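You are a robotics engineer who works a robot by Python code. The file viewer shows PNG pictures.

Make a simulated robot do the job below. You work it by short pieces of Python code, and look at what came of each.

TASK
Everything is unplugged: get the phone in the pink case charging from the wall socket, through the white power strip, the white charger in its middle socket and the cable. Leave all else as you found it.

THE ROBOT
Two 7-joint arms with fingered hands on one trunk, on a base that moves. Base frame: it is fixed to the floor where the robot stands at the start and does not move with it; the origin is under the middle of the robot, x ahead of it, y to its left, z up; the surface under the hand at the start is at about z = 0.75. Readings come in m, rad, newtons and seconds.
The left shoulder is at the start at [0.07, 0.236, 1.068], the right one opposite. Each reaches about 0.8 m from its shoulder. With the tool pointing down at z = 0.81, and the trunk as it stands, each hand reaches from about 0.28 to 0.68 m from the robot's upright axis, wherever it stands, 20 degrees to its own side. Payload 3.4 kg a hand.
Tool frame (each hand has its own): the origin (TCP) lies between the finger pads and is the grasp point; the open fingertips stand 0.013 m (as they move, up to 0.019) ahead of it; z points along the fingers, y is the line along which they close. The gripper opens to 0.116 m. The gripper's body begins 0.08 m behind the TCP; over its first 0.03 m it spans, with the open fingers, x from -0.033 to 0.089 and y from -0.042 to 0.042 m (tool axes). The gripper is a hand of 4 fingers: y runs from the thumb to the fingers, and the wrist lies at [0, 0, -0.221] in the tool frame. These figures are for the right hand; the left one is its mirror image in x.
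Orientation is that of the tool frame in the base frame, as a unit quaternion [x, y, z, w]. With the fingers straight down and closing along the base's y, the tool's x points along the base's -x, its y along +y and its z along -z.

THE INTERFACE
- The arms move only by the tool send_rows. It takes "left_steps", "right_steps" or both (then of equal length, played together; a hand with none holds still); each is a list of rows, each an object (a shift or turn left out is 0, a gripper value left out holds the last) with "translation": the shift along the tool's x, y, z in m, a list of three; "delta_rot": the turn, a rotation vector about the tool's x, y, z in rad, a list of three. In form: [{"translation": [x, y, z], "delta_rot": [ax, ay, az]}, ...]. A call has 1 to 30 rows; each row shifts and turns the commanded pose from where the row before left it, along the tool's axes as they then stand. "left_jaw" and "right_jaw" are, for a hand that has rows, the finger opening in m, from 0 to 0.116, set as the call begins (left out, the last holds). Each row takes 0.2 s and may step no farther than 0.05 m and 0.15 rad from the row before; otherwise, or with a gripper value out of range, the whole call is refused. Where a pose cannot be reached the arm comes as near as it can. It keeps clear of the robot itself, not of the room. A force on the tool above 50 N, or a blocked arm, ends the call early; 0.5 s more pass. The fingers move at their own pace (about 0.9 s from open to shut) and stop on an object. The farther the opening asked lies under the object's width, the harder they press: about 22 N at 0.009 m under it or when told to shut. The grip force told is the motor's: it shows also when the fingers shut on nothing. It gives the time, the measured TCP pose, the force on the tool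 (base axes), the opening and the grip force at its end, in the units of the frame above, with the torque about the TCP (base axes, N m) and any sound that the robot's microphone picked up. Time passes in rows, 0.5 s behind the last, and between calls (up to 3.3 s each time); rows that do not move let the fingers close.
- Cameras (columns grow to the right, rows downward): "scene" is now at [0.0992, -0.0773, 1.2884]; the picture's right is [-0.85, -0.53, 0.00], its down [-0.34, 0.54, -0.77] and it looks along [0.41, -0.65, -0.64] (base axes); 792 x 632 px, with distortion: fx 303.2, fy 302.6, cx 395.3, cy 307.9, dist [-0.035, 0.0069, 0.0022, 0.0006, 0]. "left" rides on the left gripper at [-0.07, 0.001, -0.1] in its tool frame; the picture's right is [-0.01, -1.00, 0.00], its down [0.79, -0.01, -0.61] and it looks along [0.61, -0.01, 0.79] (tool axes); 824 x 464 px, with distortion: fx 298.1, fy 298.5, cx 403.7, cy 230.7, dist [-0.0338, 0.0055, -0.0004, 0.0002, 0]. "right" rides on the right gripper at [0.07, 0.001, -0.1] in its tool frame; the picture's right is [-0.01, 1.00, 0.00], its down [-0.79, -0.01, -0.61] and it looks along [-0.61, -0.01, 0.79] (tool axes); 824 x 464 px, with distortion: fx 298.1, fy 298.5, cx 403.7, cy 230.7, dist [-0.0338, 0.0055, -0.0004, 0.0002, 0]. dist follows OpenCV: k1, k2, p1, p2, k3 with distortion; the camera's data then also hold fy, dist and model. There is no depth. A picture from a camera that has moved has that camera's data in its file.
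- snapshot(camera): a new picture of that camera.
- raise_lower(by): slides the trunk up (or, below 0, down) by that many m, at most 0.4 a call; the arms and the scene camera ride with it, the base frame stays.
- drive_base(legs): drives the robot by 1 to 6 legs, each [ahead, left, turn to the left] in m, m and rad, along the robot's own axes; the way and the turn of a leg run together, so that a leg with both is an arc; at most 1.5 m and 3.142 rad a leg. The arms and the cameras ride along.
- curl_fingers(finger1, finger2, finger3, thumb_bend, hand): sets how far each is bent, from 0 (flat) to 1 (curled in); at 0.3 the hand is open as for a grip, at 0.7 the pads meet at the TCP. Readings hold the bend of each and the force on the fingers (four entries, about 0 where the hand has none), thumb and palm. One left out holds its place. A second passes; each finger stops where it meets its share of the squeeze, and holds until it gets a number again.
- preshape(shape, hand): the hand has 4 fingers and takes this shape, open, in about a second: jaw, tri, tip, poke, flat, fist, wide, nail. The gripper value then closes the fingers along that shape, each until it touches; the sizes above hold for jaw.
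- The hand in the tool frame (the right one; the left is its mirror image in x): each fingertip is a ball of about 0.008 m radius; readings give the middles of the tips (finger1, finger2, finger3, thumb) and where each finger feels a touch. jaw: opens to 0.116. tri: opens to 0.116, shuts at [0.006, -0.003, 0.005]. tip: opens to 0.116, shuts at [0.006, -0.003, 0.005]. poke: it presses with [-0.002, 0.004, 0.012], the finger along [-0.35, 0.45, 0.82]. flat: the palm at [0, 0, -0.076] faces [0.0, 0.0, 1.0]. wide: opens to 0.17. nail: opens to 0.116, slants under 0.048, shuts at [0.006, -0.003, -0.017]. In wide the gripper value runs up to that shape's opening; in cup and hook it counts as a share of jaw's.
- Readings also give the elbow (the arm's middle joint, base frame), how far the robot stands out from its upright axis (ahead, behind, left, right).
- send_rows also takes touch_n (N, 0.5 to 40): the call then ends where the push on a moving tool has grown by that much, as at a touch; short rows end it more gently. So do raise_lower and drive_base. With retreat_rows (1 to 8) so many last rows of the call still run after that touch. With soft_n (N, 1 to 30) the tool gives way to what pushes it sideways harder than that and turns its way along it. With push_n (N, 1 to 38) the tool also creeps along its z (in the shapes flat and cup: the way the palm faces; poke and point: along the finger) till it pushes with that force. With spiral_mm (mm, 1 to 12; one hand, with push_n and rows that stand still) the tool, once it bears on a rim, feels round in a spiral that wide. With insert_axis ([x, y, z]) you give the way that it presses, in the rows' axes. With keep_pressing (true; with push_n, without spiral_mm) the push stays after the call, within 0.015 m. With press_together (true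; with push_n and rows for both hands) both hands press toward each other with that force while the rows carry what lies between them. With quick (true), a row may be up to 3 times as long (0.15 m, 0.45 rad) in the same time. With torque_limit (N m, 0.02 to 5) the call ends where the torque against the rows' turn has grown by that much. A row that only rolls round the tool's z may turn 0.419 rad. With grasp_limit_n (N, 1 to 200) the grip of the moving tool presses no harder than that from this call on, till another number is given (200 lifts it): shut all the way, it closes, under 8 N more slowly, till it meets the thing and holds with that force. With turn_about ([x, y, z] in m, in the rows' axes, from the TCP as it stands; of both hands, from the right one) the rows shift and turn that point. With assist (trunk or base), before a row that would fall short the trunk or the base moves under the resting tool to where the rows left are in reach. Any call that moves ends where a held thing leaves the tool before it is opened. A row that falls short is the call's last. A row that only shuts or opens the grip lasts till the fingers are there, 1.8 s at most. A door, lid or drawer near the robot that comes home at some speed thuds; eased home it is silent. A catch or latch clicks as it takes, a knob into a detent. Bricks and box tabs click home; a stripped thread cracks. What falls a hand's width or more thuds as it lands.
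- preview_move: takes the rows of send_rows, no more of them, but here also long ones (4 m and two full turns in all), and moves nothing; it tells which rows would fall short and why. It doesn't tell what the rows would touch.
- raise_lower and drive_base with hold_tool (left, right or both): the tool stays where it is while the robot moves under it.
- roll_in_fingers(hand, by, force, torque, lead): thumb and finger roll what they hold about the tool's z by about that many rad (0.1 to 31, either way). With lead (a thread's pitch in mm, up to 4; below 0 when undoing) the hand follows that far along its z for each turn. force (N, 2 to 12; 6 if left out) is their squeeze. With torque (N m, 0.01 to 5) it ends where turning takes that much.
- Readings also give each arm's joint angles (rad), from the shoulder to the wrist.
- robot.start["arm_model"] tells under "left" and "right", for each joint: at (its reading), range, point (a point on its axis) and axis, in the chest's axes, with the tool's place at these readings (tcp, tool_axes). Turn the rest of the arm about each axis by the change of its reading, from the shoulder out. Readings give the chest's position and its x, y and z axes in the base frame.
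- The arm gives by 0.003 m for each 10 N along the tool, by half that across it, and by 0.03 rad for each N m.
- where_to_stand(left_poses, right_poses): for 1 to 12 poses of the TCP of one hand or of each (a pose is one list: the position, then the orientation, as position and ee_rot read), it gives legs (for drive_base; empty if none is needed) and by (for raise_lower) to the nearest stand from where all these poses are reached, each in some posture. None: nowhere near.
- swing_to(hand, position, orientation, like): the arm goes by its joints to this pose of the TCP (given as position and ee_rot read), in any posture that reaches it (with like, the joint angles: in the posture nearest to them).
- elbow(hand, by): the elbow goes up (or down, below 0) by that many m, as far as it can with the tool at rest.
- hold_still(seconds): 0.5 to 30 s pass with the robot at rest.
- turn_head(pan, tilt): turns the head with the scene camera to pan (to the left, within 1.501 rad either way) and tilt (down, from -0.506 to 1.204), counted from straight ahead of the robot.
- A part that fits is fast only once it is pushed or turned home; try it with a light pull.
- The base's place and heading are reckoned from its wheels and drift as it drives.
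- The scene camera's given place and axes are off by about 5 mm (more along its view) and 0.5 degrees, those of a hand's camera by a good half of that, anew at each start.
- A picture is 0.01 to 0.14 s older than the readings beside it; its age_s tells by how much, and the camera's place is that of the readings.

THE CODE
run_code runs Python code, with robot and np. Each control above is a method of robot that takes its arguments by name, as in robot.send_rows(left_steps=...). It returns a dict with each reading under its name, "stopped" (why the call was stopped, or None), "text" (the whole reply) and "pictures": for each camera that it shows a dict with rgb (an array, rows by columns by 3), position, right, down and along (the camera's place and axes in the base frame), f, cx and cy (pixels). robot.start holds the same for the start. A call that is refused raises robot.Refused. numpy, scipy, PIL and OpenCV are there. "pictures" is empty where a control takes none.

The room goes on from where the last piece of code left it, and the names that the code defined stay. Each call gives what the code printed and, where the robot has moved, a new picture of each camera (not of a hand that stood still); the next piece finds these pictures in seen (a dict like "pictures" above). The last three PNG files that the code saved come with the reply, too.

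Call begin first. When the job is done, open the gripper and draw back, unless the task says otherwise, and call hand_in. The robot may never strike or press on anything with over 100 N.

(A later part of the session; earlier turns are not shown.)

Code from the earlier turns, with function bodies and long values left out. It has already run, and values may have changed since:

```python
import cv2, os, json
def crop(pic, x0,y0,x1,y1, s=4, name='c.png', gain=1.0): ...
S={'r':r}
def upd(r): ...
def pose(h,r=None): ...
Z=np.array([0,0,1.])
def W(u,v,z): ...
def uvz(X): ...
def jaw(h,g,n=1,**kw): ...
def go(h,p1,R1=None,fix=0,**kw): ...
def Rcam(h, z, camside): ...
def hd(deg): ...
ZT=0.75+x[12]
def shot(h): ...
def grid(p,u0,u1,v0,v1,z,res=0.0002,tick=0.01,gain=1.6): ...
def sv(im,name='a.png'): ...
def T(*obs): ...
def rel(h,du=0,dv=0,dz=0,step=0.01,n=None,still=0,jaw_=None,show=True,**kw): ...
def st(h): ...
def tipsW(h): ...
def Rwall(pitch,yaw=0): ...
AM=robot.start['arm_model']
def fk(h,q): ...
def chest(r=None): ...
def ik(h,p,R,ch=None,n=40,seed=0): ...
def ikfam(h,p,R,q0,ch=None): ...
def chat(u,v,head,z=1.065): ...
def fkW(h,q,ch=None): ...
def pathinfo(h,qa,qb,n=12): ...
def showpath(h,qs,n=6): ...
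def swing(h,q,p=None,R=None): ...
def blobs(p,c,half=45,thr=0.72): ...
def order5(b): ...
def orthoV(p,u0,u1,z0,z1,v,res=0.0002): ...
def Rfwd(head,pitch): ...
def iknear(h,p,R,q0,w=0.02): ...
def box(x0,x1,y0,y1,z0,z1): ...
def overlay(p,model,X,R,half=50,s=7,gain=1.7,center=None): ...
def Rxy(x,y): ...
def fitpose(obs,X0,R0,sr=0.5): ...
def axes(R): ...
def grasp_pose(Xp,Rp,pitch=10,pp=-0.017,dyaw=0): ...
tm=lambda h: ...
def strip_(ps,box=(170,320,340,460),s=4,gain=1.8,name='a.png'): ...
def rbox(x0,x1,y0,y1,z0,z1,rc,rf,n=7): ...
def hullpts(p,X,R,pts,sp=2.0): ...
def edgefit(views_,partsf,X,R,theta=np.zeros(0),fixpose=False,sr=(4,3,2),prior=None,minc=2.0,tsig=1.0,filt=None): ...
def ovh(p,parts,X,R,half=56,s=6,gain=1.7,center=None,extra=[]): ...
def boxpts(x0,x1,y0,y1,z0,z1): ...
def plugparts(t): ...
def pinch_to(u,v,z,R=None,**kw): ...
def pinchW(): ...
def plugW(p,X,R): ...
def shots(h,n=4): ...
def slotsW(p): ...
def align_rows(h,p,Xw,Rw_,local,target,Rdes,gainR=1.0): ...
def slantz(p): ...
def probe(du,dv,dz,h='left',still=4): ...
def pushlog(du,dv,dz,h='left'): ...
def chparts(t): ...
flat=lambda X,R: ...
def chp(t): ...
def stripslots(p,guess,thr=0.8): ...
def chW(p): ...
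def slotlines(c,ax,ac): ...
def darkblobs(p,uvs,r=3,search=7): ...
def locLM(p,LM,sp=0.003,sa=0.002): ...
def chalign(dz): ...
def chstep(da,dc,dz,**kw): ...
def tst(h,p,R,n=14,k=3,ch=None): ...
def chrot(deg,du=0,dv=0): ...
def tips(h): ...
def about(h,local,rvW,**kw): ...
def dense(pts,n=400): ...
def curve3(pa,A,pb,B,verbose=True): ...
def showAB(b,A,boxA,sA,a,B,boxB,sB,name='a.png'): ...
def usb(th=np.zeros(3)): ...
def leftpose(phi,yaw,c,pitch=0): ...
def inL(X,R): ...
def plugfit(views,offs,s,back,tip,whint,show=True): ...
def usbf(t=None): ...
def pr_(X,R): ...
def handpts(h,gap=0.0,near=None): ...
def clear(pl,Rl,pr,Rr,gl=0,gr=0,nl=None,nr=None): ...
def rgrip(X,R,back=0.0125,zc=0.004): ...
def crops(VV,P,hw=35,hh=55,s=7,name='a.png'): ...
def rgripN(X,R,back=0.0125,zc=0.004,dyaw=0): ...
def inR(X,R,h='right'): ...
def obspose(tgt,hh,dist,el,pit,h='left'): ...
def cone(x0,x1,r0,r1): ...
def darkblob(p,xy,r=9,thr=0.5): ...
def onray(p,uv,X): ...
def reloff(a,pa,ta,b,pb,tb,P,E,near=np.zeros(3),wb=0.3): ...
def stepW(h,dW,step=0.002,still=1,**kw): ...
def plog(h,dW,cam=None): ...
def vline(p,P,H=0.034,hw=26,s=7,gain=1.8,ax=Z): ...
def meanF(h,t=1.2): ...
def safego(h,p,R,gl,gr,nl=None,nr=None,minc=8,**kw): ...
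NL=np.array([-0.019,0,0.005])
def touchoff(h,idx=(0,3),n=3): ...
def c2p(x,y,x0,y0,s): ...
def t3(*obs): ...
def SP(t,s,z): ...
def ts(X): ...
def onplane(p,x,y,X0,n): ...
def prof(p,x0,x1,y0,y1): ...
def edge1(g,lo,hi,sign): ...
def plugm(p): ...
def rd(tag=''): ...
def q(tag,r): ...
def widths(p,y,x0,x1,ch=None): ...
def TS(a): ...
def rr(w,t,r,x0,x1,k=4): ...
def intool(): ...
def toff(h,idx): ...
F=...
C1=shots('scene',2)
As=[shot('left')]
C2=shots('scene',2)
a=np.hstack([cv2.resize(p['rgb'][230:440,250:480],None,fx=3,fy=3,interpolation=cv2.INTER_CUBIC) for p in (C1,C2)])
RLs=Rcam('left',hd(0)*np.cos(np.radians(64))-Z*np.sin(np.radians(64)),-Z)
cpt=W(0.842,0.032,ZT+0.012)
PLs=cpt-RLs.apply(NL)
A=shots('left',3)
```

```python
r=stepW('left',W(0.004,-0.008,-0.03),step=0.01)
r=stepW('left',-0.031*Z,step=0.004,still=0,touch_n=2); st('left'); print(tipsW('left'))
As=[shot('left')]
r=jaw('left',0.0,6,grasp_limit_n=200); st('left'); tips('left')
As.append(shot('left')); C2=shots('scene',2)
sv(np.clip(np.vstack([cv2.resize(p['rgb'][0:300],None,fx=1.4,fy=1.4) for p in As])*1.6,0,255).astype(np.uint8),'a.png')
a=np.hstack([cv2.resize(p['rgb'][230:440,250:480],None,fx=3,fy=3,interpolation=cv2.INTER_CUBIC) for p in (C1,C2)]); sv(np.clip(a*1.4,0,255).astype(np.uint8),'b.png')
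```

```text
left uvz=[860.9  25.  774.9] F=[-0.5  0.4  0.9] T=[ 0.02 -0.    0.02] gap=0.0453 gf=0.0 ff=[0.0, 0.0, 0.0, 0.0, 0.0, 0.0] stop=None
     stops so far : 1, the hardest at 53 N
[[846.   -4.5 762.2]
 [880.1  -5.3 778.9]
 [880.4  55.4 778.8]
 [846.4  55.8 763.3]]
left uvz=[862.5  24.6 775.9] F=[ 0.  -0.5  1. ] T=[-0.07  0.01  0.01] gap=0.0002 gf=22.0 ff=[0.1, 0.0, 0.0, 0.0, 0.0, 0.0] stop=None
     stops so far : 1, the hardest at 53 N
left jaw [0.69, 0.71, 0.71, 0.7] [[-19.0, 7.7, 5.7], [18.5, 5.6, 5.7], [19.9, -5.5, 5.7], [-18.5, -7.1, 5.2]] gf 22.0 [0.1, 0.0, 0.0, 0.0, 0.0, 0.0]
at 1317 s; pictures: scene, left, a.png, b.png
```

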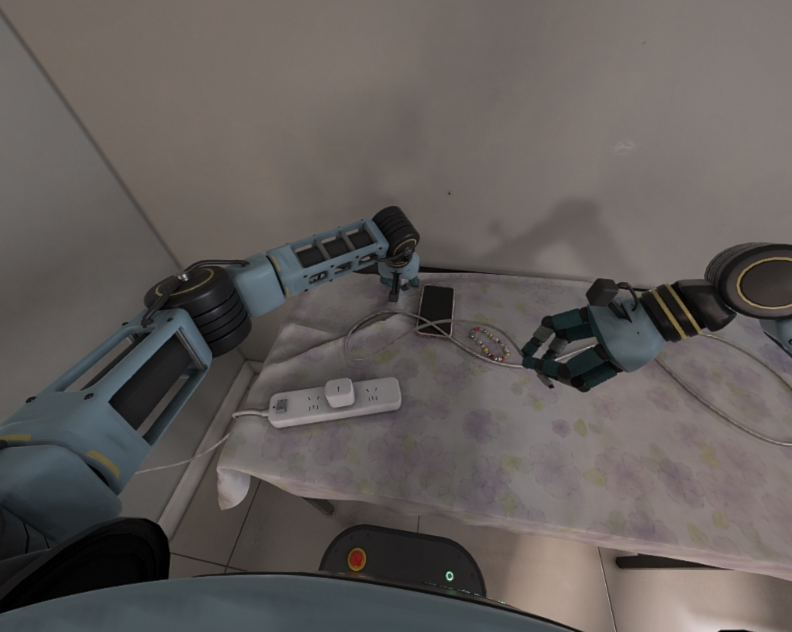

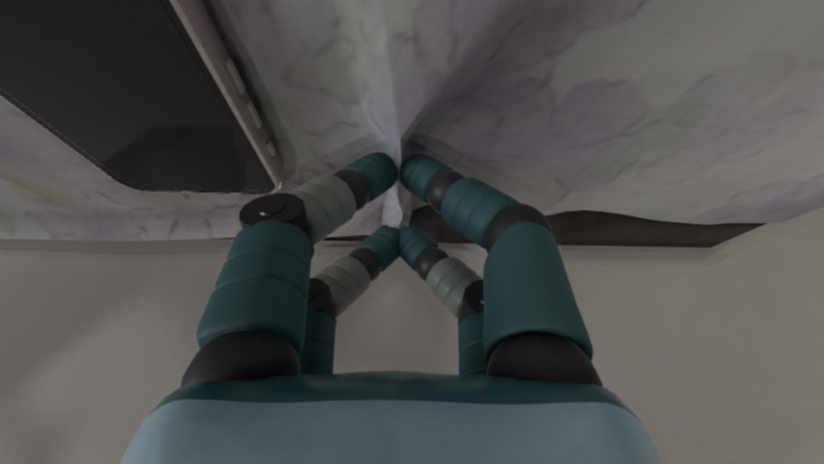

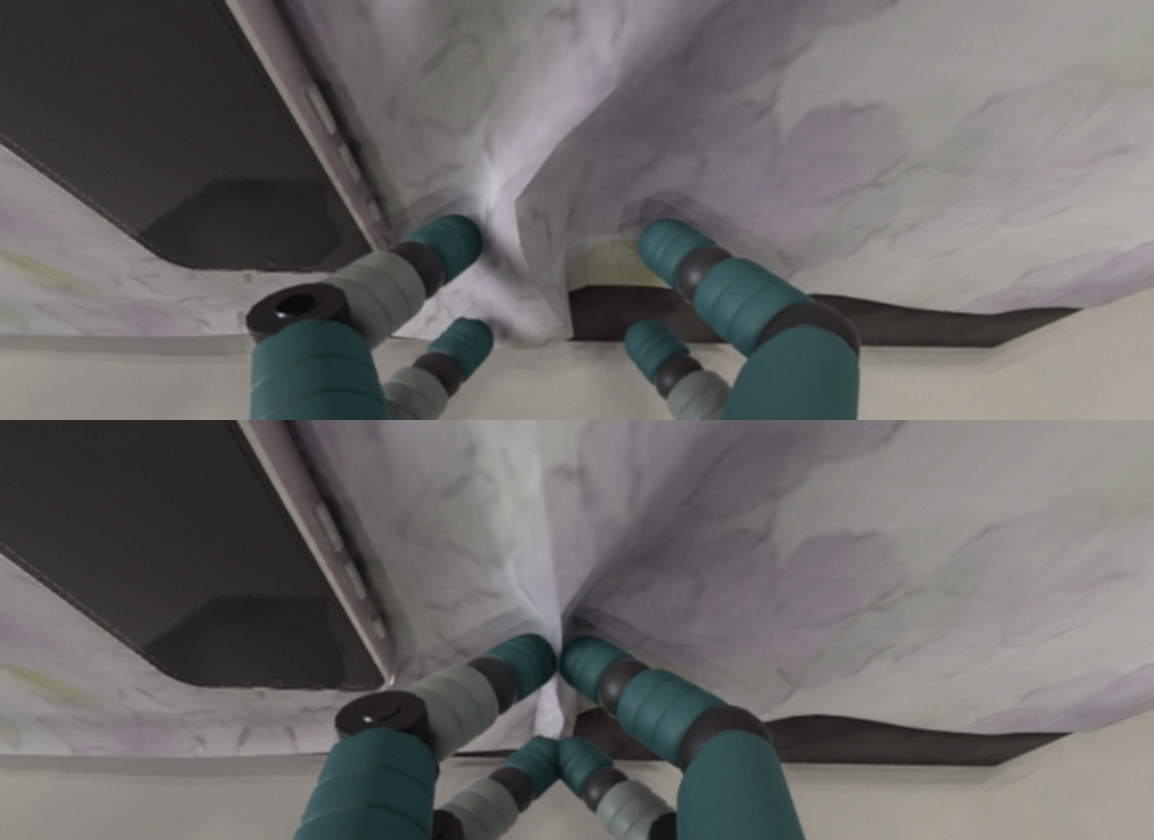

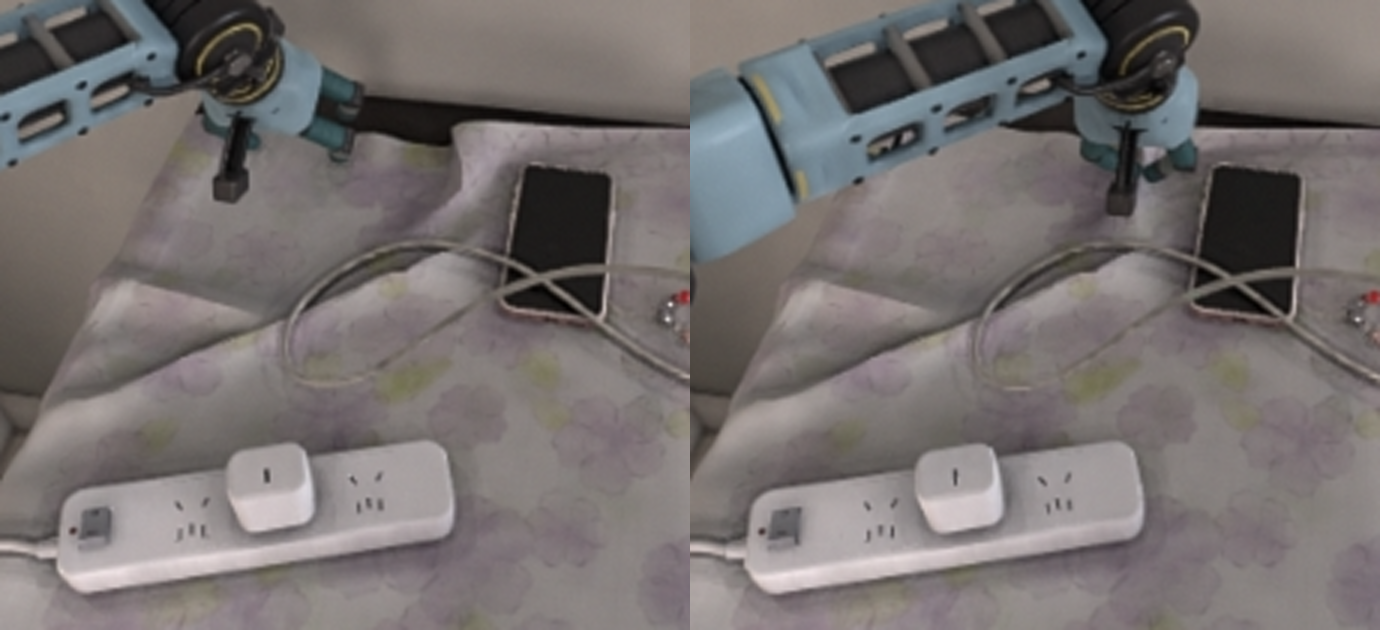

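```python
As=[]
r=stepW('left',W(0.025,0.015,0.004),step=0.005,still=1,touch_n=8); st('left'); As.append(shot('left'))
if not r['stopped']:
    r=stepW('left',W(0.022,0.015,0.0),step=0.005,still=1,touch_n=8); st('left'); As.append(shot('left'))
print(tipsW('left')); C3=shots('scene',2)
sv(np.clip(np.vstack([cv2.resize(p['rgb'][0:300],None,fx=1.4,fy=1.4) for p in As])*1.6,0,255).astype(np.uint8),'a.png')
a=np.hstack([cv2.resize(p['rgb'][230:440,250:480],None,fx=3,fy=3,interpolation=cv2.INTER_CUBIC) for p in (C2,C3)]); sv(np.clip(a*1.4,0,255).astype(np.uint8),'b.png')
```

```text
left uvz=[885.7  37.7 778.8] F=[-1.1 -3.1  0. ] T=[-0.08  0.02  0.01] gap=0.0002 gf=21.8 ff=[0.0, 0.1, 0.1, 0.1, 0.0, 0.0] stop=None
     stops so far : 1, the hardest at 53 N
left uvz=[906.6  50.6 779.5] F=[-2.4 -6.6  0.3] T=[-0.16  0.09 -0.04] gap=0.0002 gf=22.1 ff=[0.0, 0.1, 0.0, 0.0, 0.0, 0.0] stop=None
     stops so far : 1, the hardest at 53 N
[[892.3  41.9 766.2]
 [925.7  45.  782.5]
 [927.   56.1 783.1]
 [892.8  57.4 767.2]]
at 1322 s; pictures: scene, left, a.png, b.png
```

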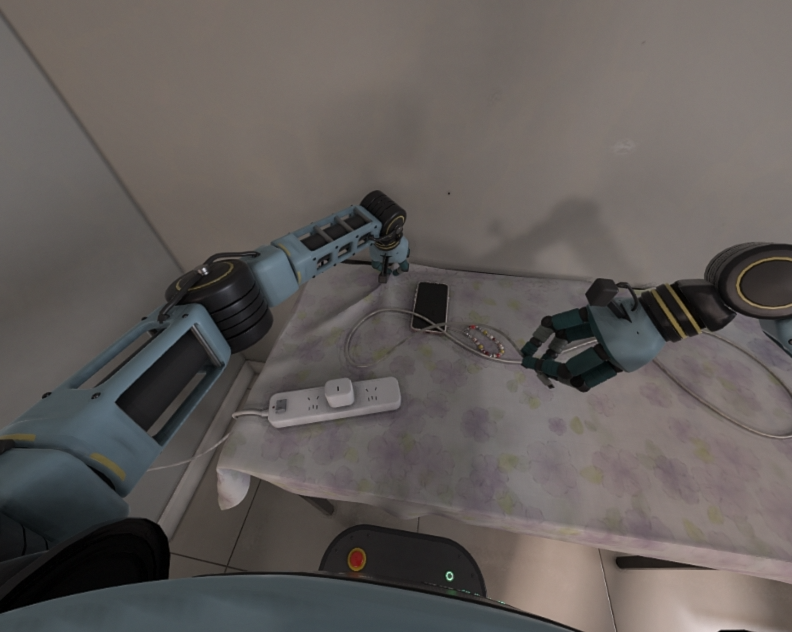

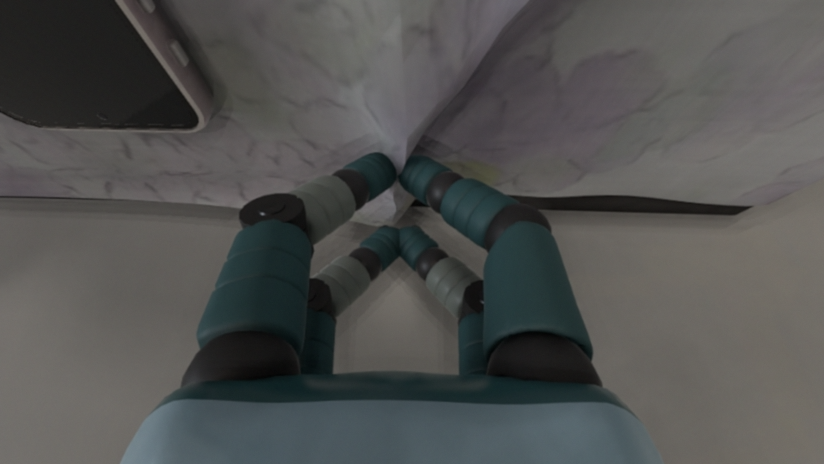

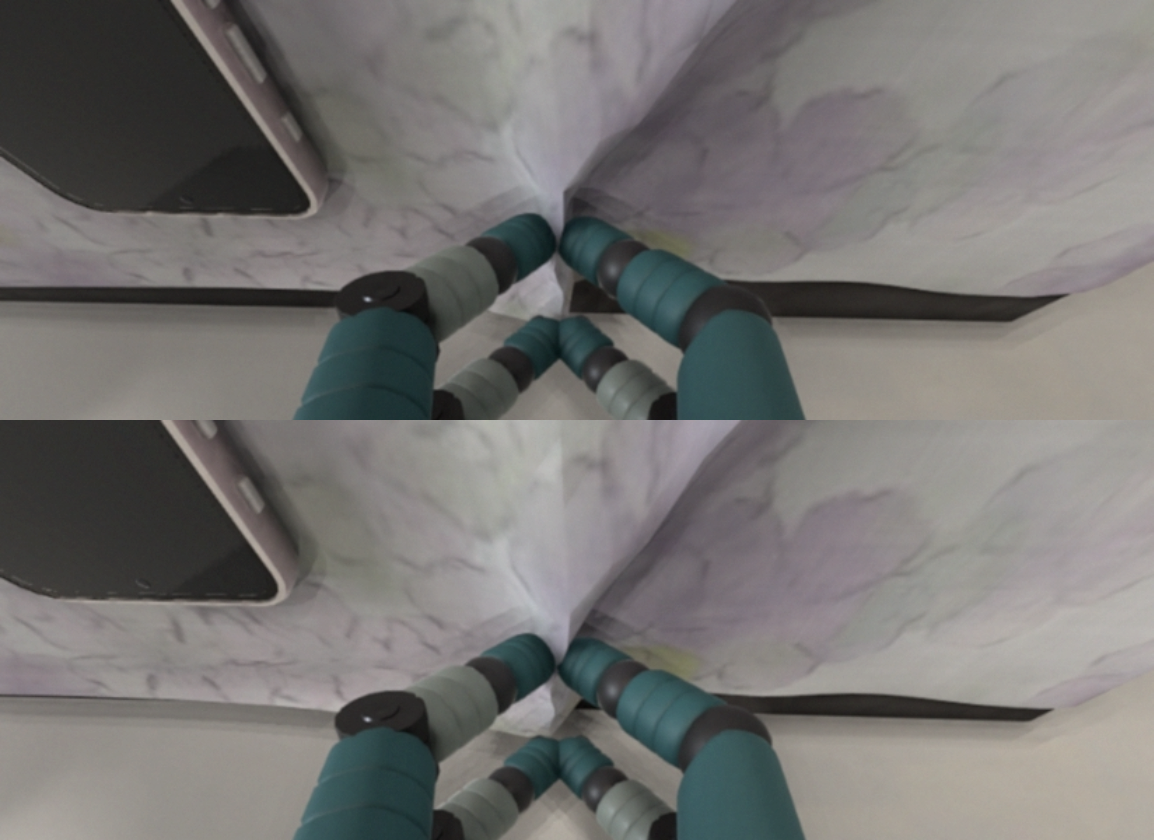

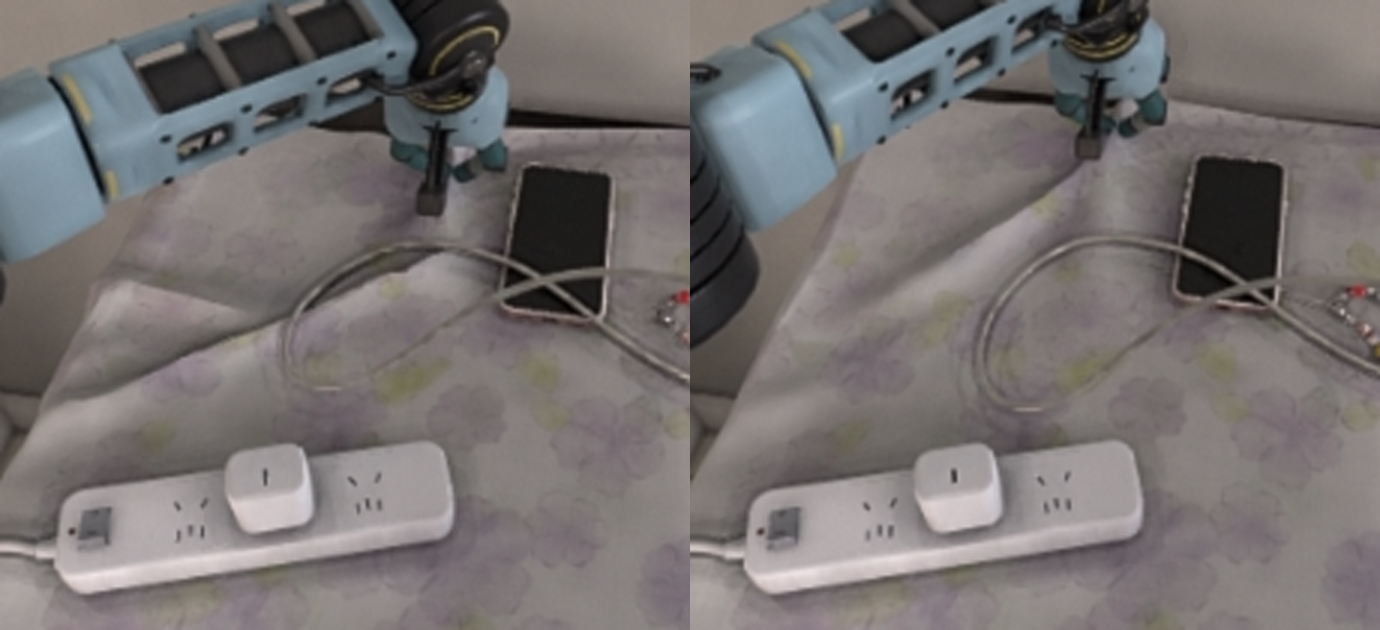

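```python
r=stepW('left',W(0.004,-0.008,-0.002),step=0.004,still=1,touch_n=8); st('left')
r=jaw('left',0.04,4)
r=stepW('left',W(-0.015,0,0.05),step=0.012)
RLs=Rcam('left',hd(-4)*np.cos(np.radians(70))-Z*np.sin(np.radians(70)),-Z)
r=go('left',W(0.70,0.22,1.02),RLs,jaw=0.116)
C3=shots('scene',3); A=shots('left',3)
sv(np.hstack([grid(p,0.42,0.98,-0.25,0.32,ZT,res=0.0008,tick=0.05,gain=1.4) for p in (C3,A)]),'a.png')
```

```text
left uvz=[911.4  45.6 776.2] F=[-2.6 -3.8  2.4] T=[-0.14  0.1  -0.03] gap=0.0002 gf=21.8 ff=[0.0, 0.0, 0.0, 0.0, 0.1, 0.0] stop=None
     stops so far : 1, the hardest at 53 N
left at [0.7014 0.2212 1.0189] err mm [ 1.4  1.2 -1.1] ang [0.004 0.003 0.002] F [-0.5, -0.2, -0.8] stop None
at 1330 s; pictures: scene, left, a.png
```

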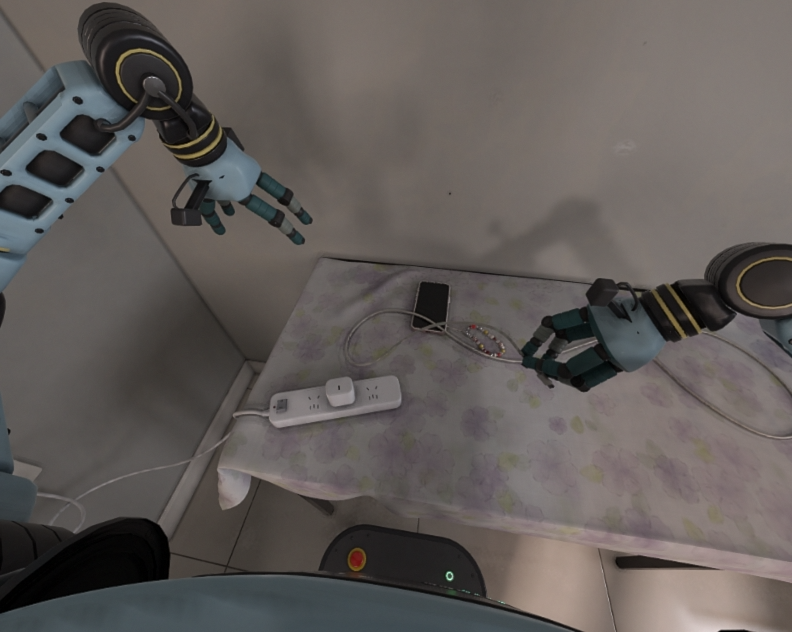

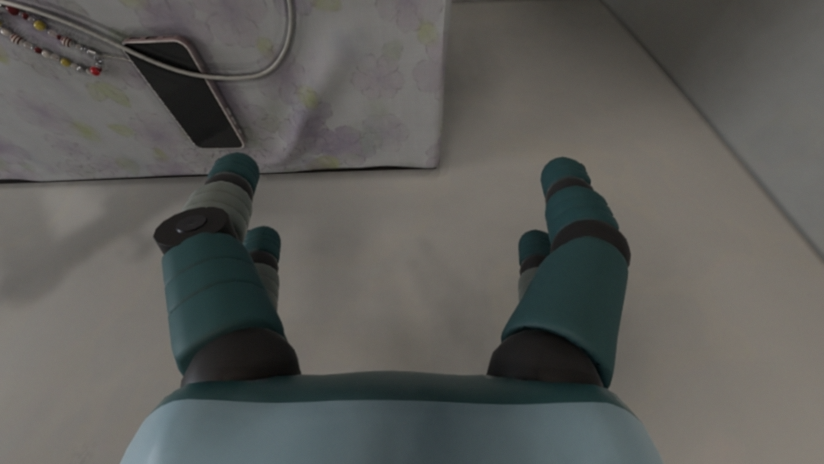

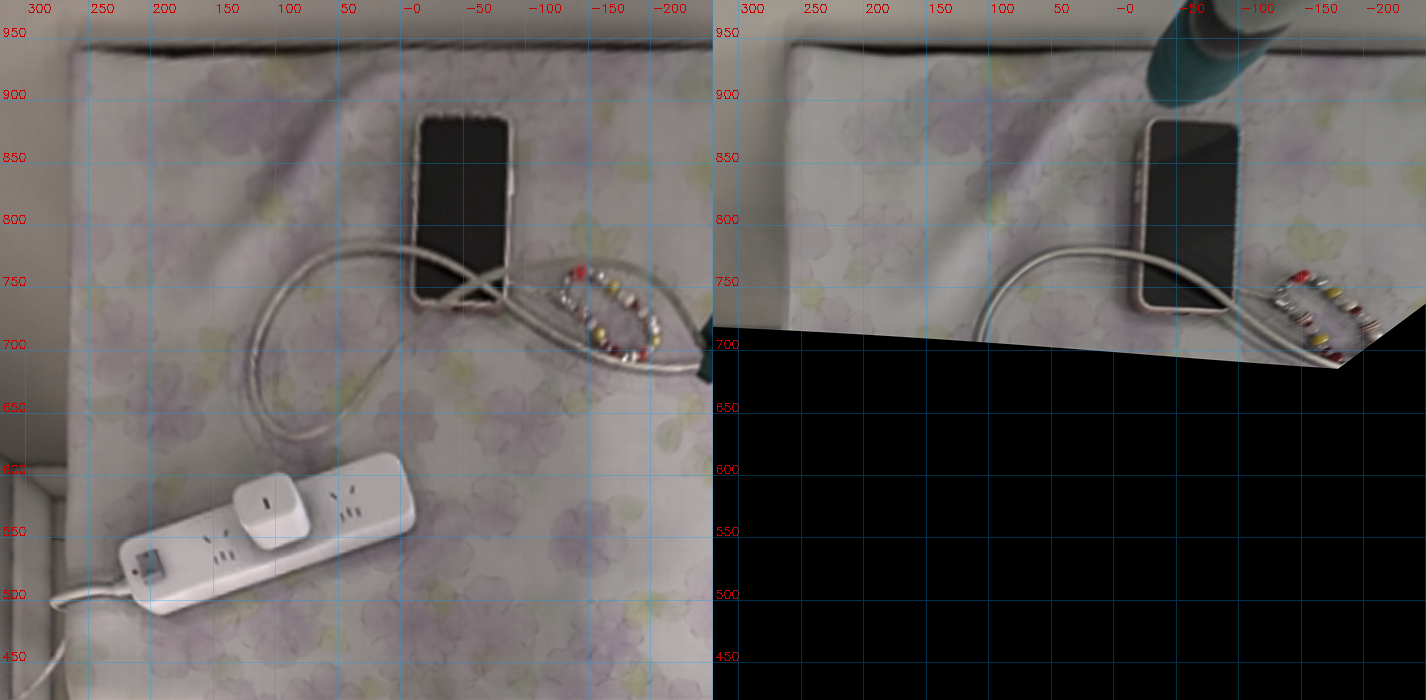

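```python
pr,Rr=pose('right')
r=go('right',W(0.60,-0.24,1.07),Rr,step=0.015)
C3=shots('scene',3)
# strip pose from the scene ortho at top height
g=grid(C3,0.45,0.65,-0.04,0.27,0.7806,res=0.00035,tick=0.02,gain=1.3); sv(g,'a.png')
```

```text
right at [ 0.5991 -0.2406  1.0705] err mm [-0.9 -0.6  0.5] ang [ 0.001 -0.001  0.   ] F [0.1, 0.4, 0.5] stop None
at 1333 s; pictures: scene, right, a.png
```

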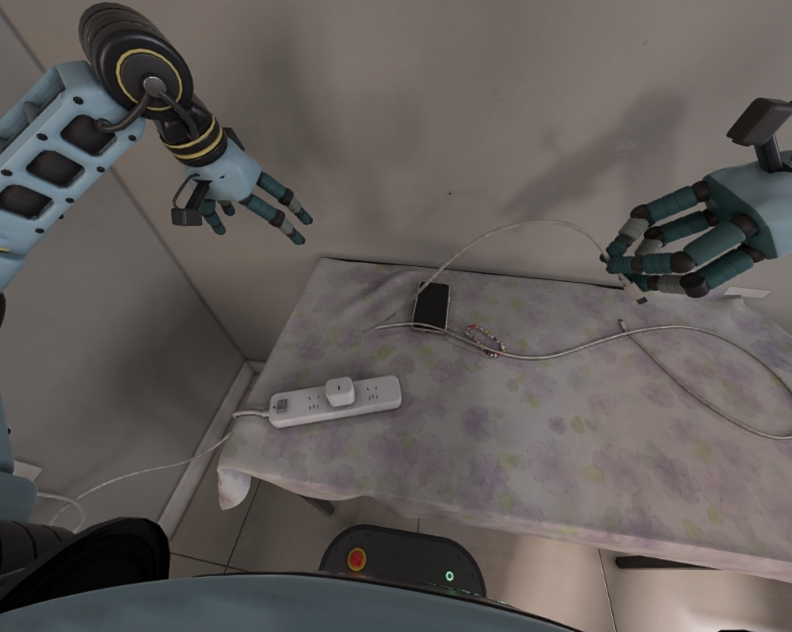

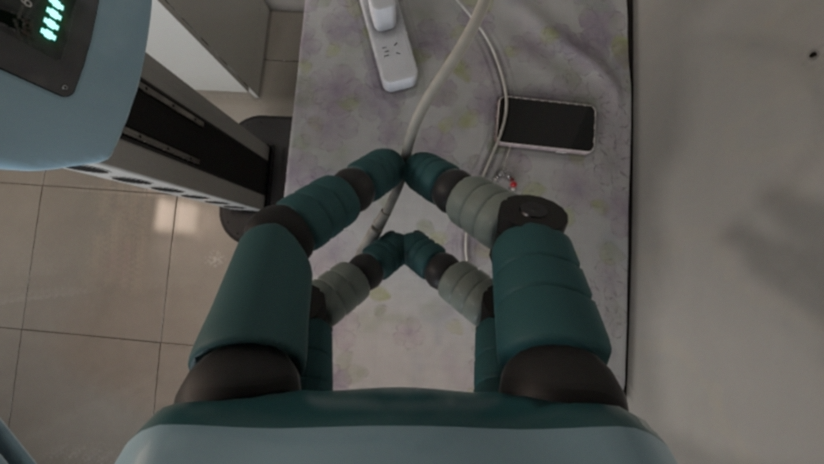

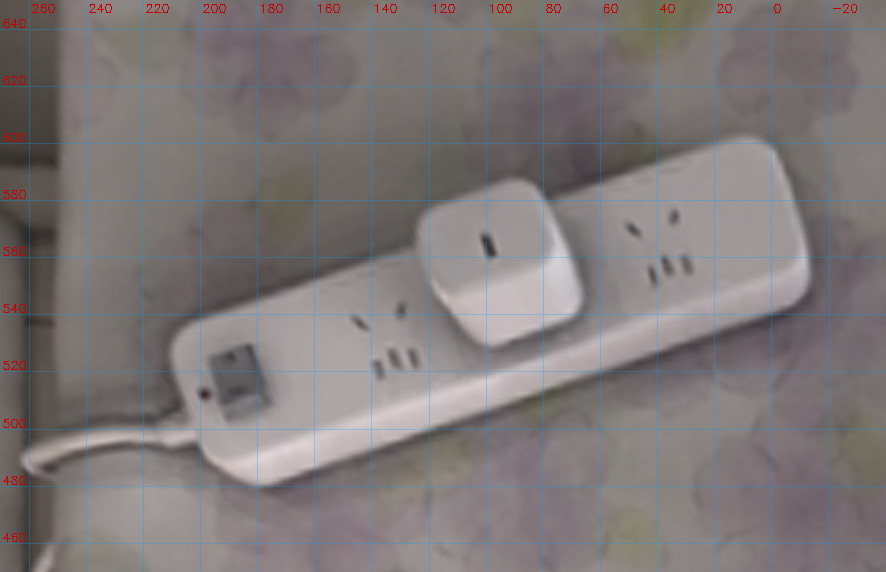

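```python
ax=hd(-71); ac=hd(19); ledS=W(0.5125,0.1985,0.781)
pit=np.radians(80); RG=Rcam('left',ax*np.cos(pit)-Z*np.sin(pit),-ax)
PG=ledS+ax*0.062; PG[2]=0.776
axF=hd(-6); RGF=Rcam('left',axF*np.cos(pit)-Z*np.sin(pit),-axF); PGF=W(0.70,0.138,0.776)-axF*0.038
c,Rc=chest(); print(np.round(uvz(c),3),S['r']['trunk travel left (down, up)'],S['r']['left_joint angles'])
print(AM['left']['range'])
for dz in (0,0.15):
    print(dz); tst('left',PG,RG,n=10,k=3,ch=(c+dz*Z,Rc)); tst('left',PG+0.08*Z,RG,n=10,k=2,ch=(c+dz*Z,Rc)); tst('left',PGF,RGF,n=10,k=2,ch=(c+dz*Z,Rc))
```

```text
[ 0.206 -0.05   1.07 ] [-0.576, 0.364] [1.564, 1.049, -1.056, 1.885, -1.663, 1.799, 2.283]
[[-1.15192, 2.96706], [-0.40143, 2.56563], [-2.56563, 2.56563], [0.03491, 2.51327], [-2.86234, 2.86234], [-2.00713, 2.00713], [-3.00197, 3.00197]]
0
    [(0.09, [0.5, 1.1, -0.7, 2.4, 1.2, -1.6, -1.7], [0.35, 0.43, 0.96]), (0.09, [1.8, 1.2, -2.1, 2.4, -1.8, 1.1, 1.5], [0.39, 0.44, 1.08]), (0.09, [0.4, 1.1, -0.7, 2.4, -2.0, 1.6, 1.4], [0.35, 0.42, 0.95])]
    [(0.05, [0.9, 1.2, -0.9, 2.5, 1.5, -1.6, -1.6], [0.38, 0.44, 1.01]), (0.05, [0.7, 1.1, -0.7, 2.5, -1.7, 1.7, 1.5], [0.38, 0.43, 0.98])]
    [(0.26, [0.7, 0.8, -0.8, 2.0, 0.9, -1.7, -0.8], [0.42, 0.36, 0.92]), (0.24, [0.7, 0.7, -0.8, 2.0, -2.2, 1.8, 2.3], [0.42, 0.36, 0.91])]
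0.15
    [(0.4, [1.2, 1.1, -2.0, 2.1, -2.2, 0.9, 1.6], [0.42, 0.41, 1.16]), (0.4, [0.1, 0.9, -0.7, 2.1, -2.4, 1.3, 1.2], [0.31, 0.39, 1.04]), (0.4, [0.1, 0.9, -0.7, 2.1, -2.4, 1.4, 1.2], [0.3, 0.39, 1.03])]
    [(0.2, [1.7, 1.1, -2.3, 2.3, -2.0, 0.9, 1.6], [0.42, 0.42, 1.22]), (0.2, [0.2, 1.0, -0.7, 2.3, -2.2, 1.5, 1.3], [0.33, 0.41, 1.07])]
    [(0.59, [0.5, 0.7, -0.9, 1.7, 0.7, -1.4, -0.9], [0.39, 0.34, 1.02]), (0.51, [0.3, 0.5, -0.6, 1.7, 0.5, -1.5, -1.0], [0.37, 0.31, 0.99])]
at 1333 s; pictures: none, as the robot has not moved
```

```python
r=upd(robot.raise_lower(by=0.15,hold_tool='right')); st('right'); st('left')
r=go('left',W(0.60,0.20,0.98),Rcam('left',hd(-35)*np.cos(pit)-Z*np.sin(pit),-hd(-35)),jaw=0.08)
r=go('left',PG-ax*0.02+0.09*Z,RG)
r=go('left',PG+0.04*Z,RG,fix=1); print(S['r']['left_joint angles'])
A=shots('left',2)
for nm,(x,y) in dict(a=(400,60),b=(400,200)).items(): pass
sv(np.clip(cv2.resize(A['rgb'],None,fx=1.5,fy=1.5,interpolation=cv2.INTER_CUBIC)*1.4,0,255).astype(np.uint8),'a.png')
```

```text
right uvz=[ 600.9 -241.9 1068.4] F=[-0.2  0.1 -0.1] T=[ 0.02 -0.01  0.  ] gap=0.0 gf=10.0 ff=[0.0, 0.0, 0.0, 0.1, 0.0, 0.0] stop=None
     stops so far : 1, the hardest at 53 N
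left uvz=[ 701.7  219.5 1168.1] F=[-0.1  0.4 -0.2] T=[-0.01  0.02  0.  ] gap=0.1161 gf=0.0 ff=[0.1, 0.0, 0.0, 0.1, 0.1, 0.0] stop=None
     stops so far : 1, the hardest at 53 N
left at [0.6005 0.2013 0.9846] err mm [0.5 1.3 4.6] ang [-0.008 -0.001  0.004] F [-1.0, 0.3, -0.1] stop None
left at [0.5265 0.1592 0.8629] err mm [ 0.3  0.4 -3.1] ang [-0.    -0.002 -0.   ] F [-0.5, -1.1, 0.1] stop None
left at [0.5333 0.1381 0.8147] err mm [ 0.7 -1.8 -1.3] ang [-0.002 -0.003 -0.   ] F [0.1, 0.1, -0.1] stop None
[0.897, 1.161, -1.539, 2.225, -2.14, 1.114, 1.471]
at 1344 s; pictures: scene, left, a.png
```

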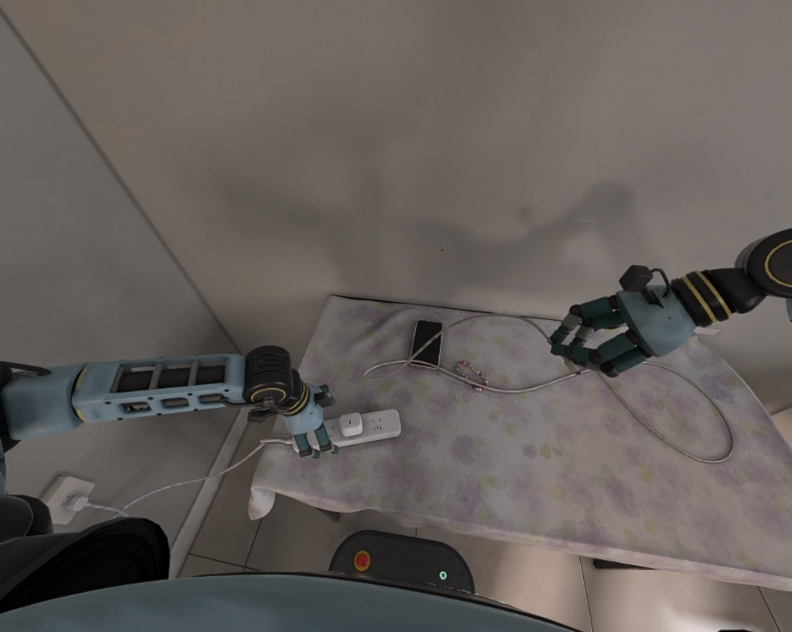

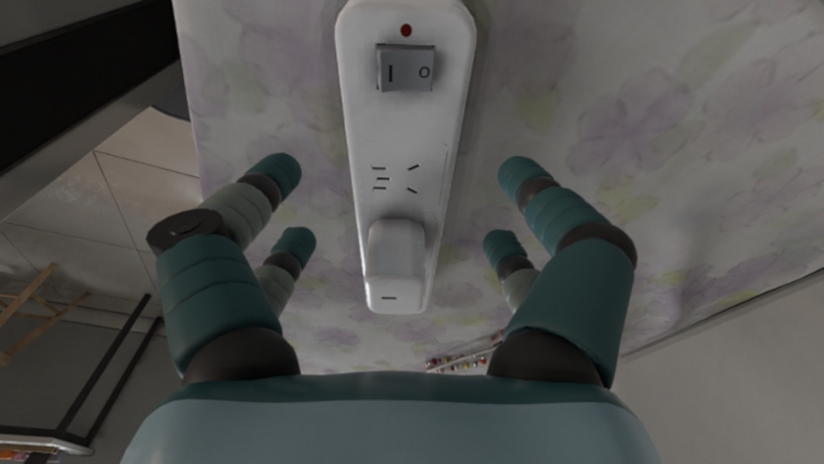

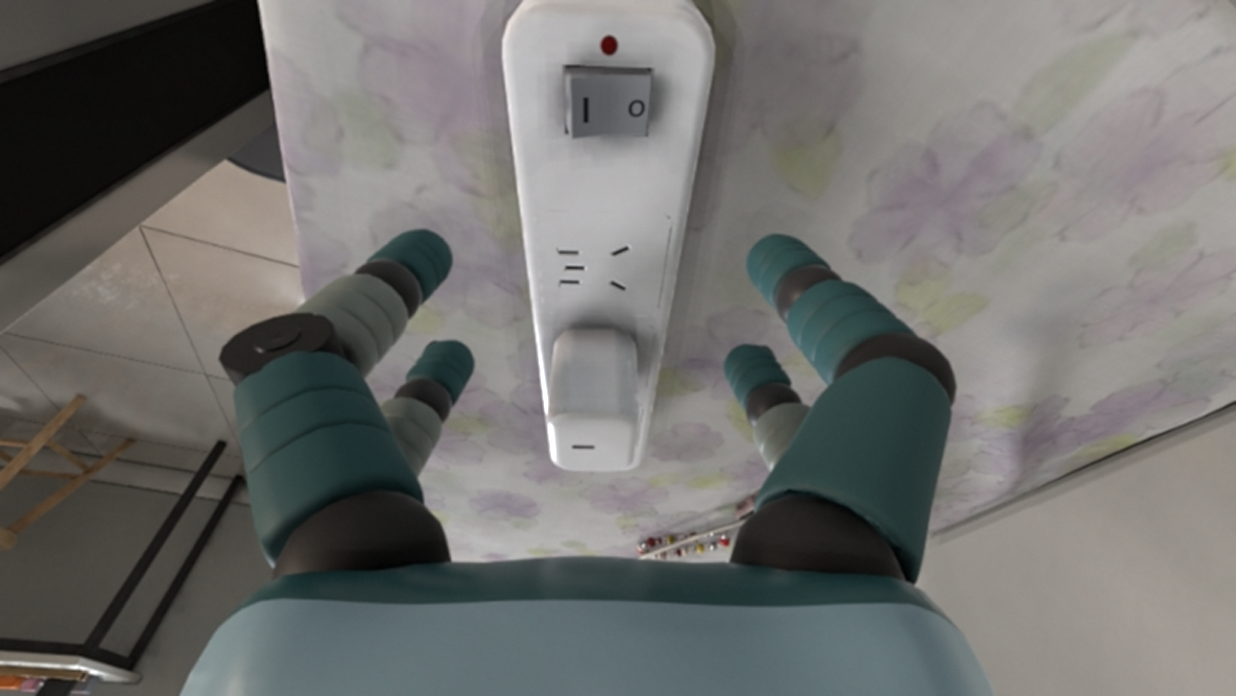

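```python
r=go('left',PG+ac*0.0005,RG,touch_n=3)
r=jaw('left',0.03,5,grasp_limit_n=200); st('left')
r=stepW('left',0.025*Z,step=0.005); st('left')
def RGh(h): return Rcam('left',hd(h)*np.cos(pit)-Z*np.sin(pit),-hd(h))
r=go('left',W(0.535,0.17,0.803),RGh(-40),step=0.01,astep=0.06); 
C3=shots('scene',2); crop(C3,230,290,520,520,4,'a.png',1.4); print(S['r']['left_joint angles'])
```

```text
left at [0.5359 0.139  0.7776] err mm [ 2.7 -1.   1.6] ang [ 0.005  0.007 -0.001] F [-0.3, 0.5, -1.1] stop None
left uvz=[535.2 138.9 778.1] F=[-0.3  0.1  0. ] T=[-0.03  0.   -0.02] gap=0.0475 gf=22.1 ff=[20.5, 21.5, 20.0, 0.0, 21.7, 0.1] stop=None
     left_touch : [[-0.0189, 0.0283, 0.0046], [0.0189, 0.0284, 0.0046], [0.0182, -0.027, 0.0047], [-0.0183, -0.0264, 0.0036]]
     stops so far : 1, the hardest at 53 N
left uvz=[534.6 139.3 801.2] F=[ 0.1 -0.2 -3.1] T=[0.1  0.07 0.01] gap=0.0475 gf=21.8 ff=[20.7, 21.1, 19.9, 0.0, 22.0, 0.1] stop=None
     left_touch : [[-0.0199, 0.0277, 0.0044], [0.0186, 0.0276, 0.0045], [0.0191, -0.0255, 0.0048], [-0.0188, -0.027, 0.0038]]
     stops so far : 1, the hardest at 53 N
left at [0.5347 0.1695 0.8026] err mm [-0.3 -0.5 -0.4] ang [0.001 0.001 0.001] F [-0.3, 0.5, -3.9] stop None
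[0.808, 1.236, -1.513, 2.246, -2.288, 1.07, 2.021]
at 1357 s; pictures: scene, left, a.png
```

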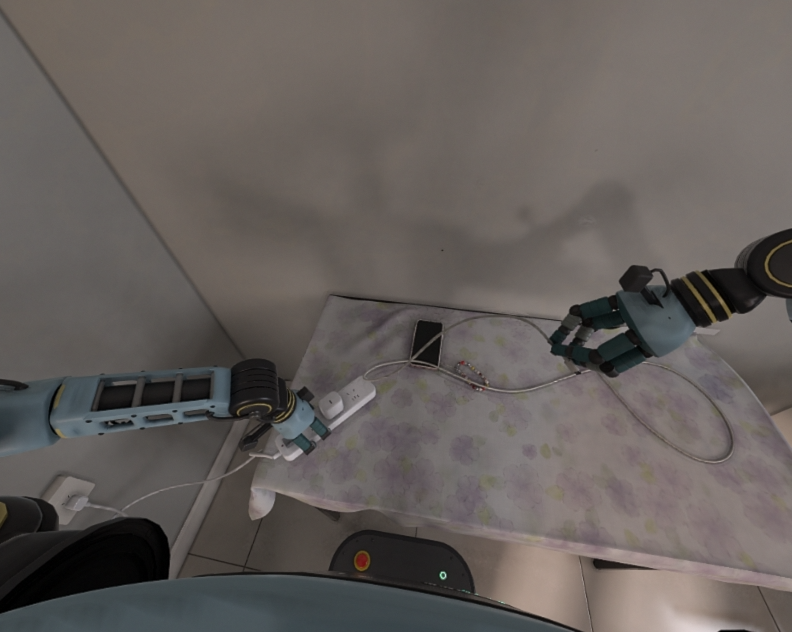

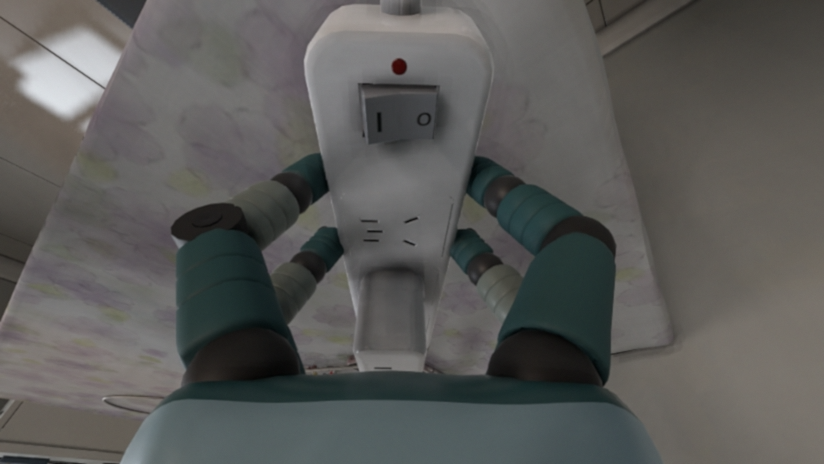

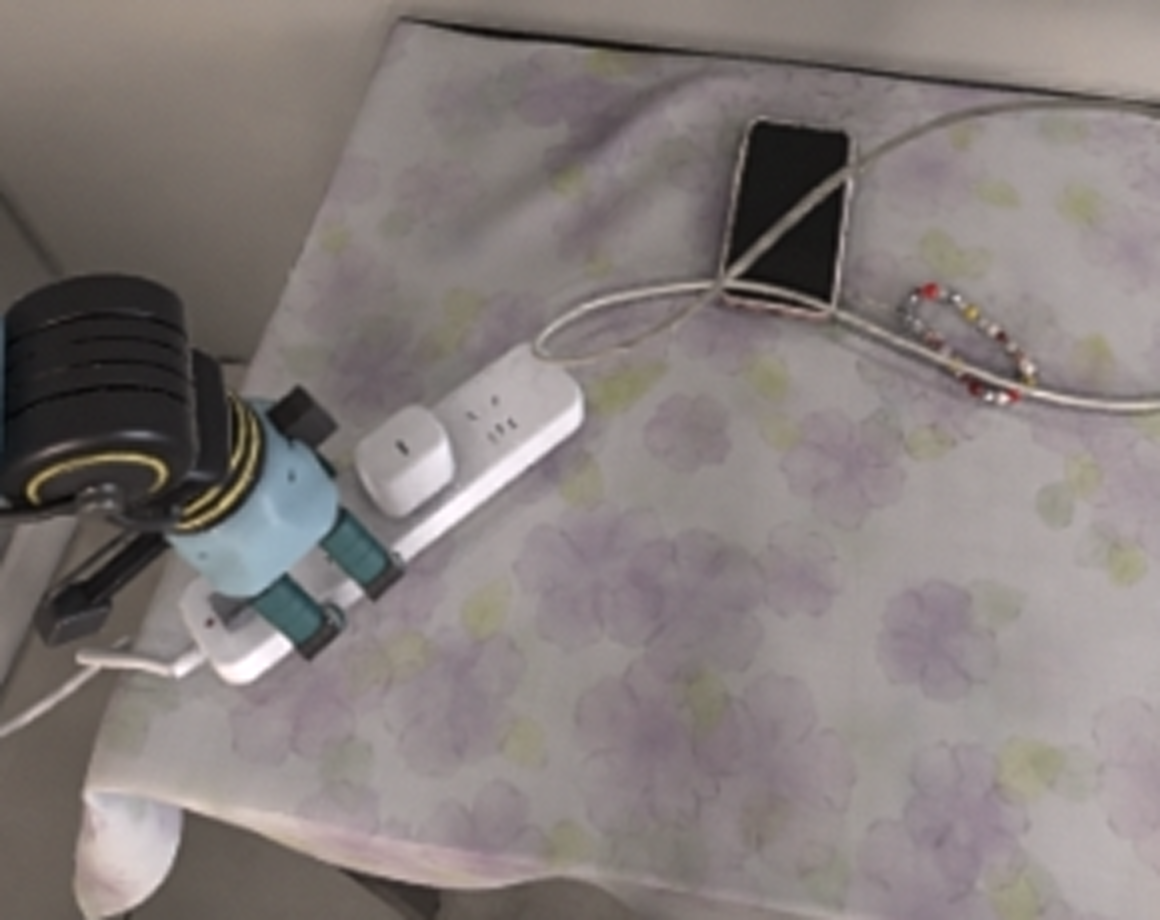

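```python
r=go('left',W(0.565,0.185,0.797),RGh(-4),step=0.01,astep=0.06); print(S['r']['left_joint angles'])
r=go('left',W(0.64,0.165,0.790),RGh(0),step=0.01,astep=0.06)
r=go('left',W(0.69,0.135,0.788),RGh(2),step=0.008,astep=0.06); st('left')
C3=shots('scene',2); crop(C3,40,270,520,560,2.6,'a.png',1.4) if False else sv(np.clip(cv2.resize(C3['rgb'][270:560,40:520],None,fx=2.6,fy=2.6,interpolation=cv2.INTER_CUBIC)*1.4,0,255).astype(np.uint8),'a.png'); print(S['r']['left_joint angles'])
```

```text
left at [0.5644 0.1864 0.7964] err mm [-0.6  1.4 -0.6] ang [ 0.003 -0.002 -0.006] F [-0.2, 0.7, -3.4] stop None
[0.745, 1.161, -1.41, 2.162, -2.351, 1.178, 2.63]
left at [0.6401 0.1638 0.7909] err mm [ 0.1 -1.2  0.9] ang [-0.007  0.004 -0.   ] F [0.4, 0.3, -3.1] stop None
left at [0.6897 0.1358 0.7887] err mm [-0.3  0.8  0.7] ang [ 0.001 -0.003  0.001] F [0.8, 1.4, -3.1] stop None
left uvz=[689.7 135.8 788.7] F=[ 0.4  1.6 -3.1] T=[-0.    0.13 -0.06] gap=0.0475 gf=21.8 ff=[21.6, 21.9, 20.7, 0.0, 23.9, 0.0] stop=None
     left_touch : [[-0.019, 0.0281, 0.0044], [0.0188, 0.028, 0.0051], [0.019, -0.0255, 0.006], [-0.0189, -0.0264, 0.0043]]
     stops so far : 1, the hardest at 53 N
[0.908, 0.742, -1.368, 1.653, -2.225, 1.258, 2.557]
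at 1364 s; pictures: scene, left, a.png
```

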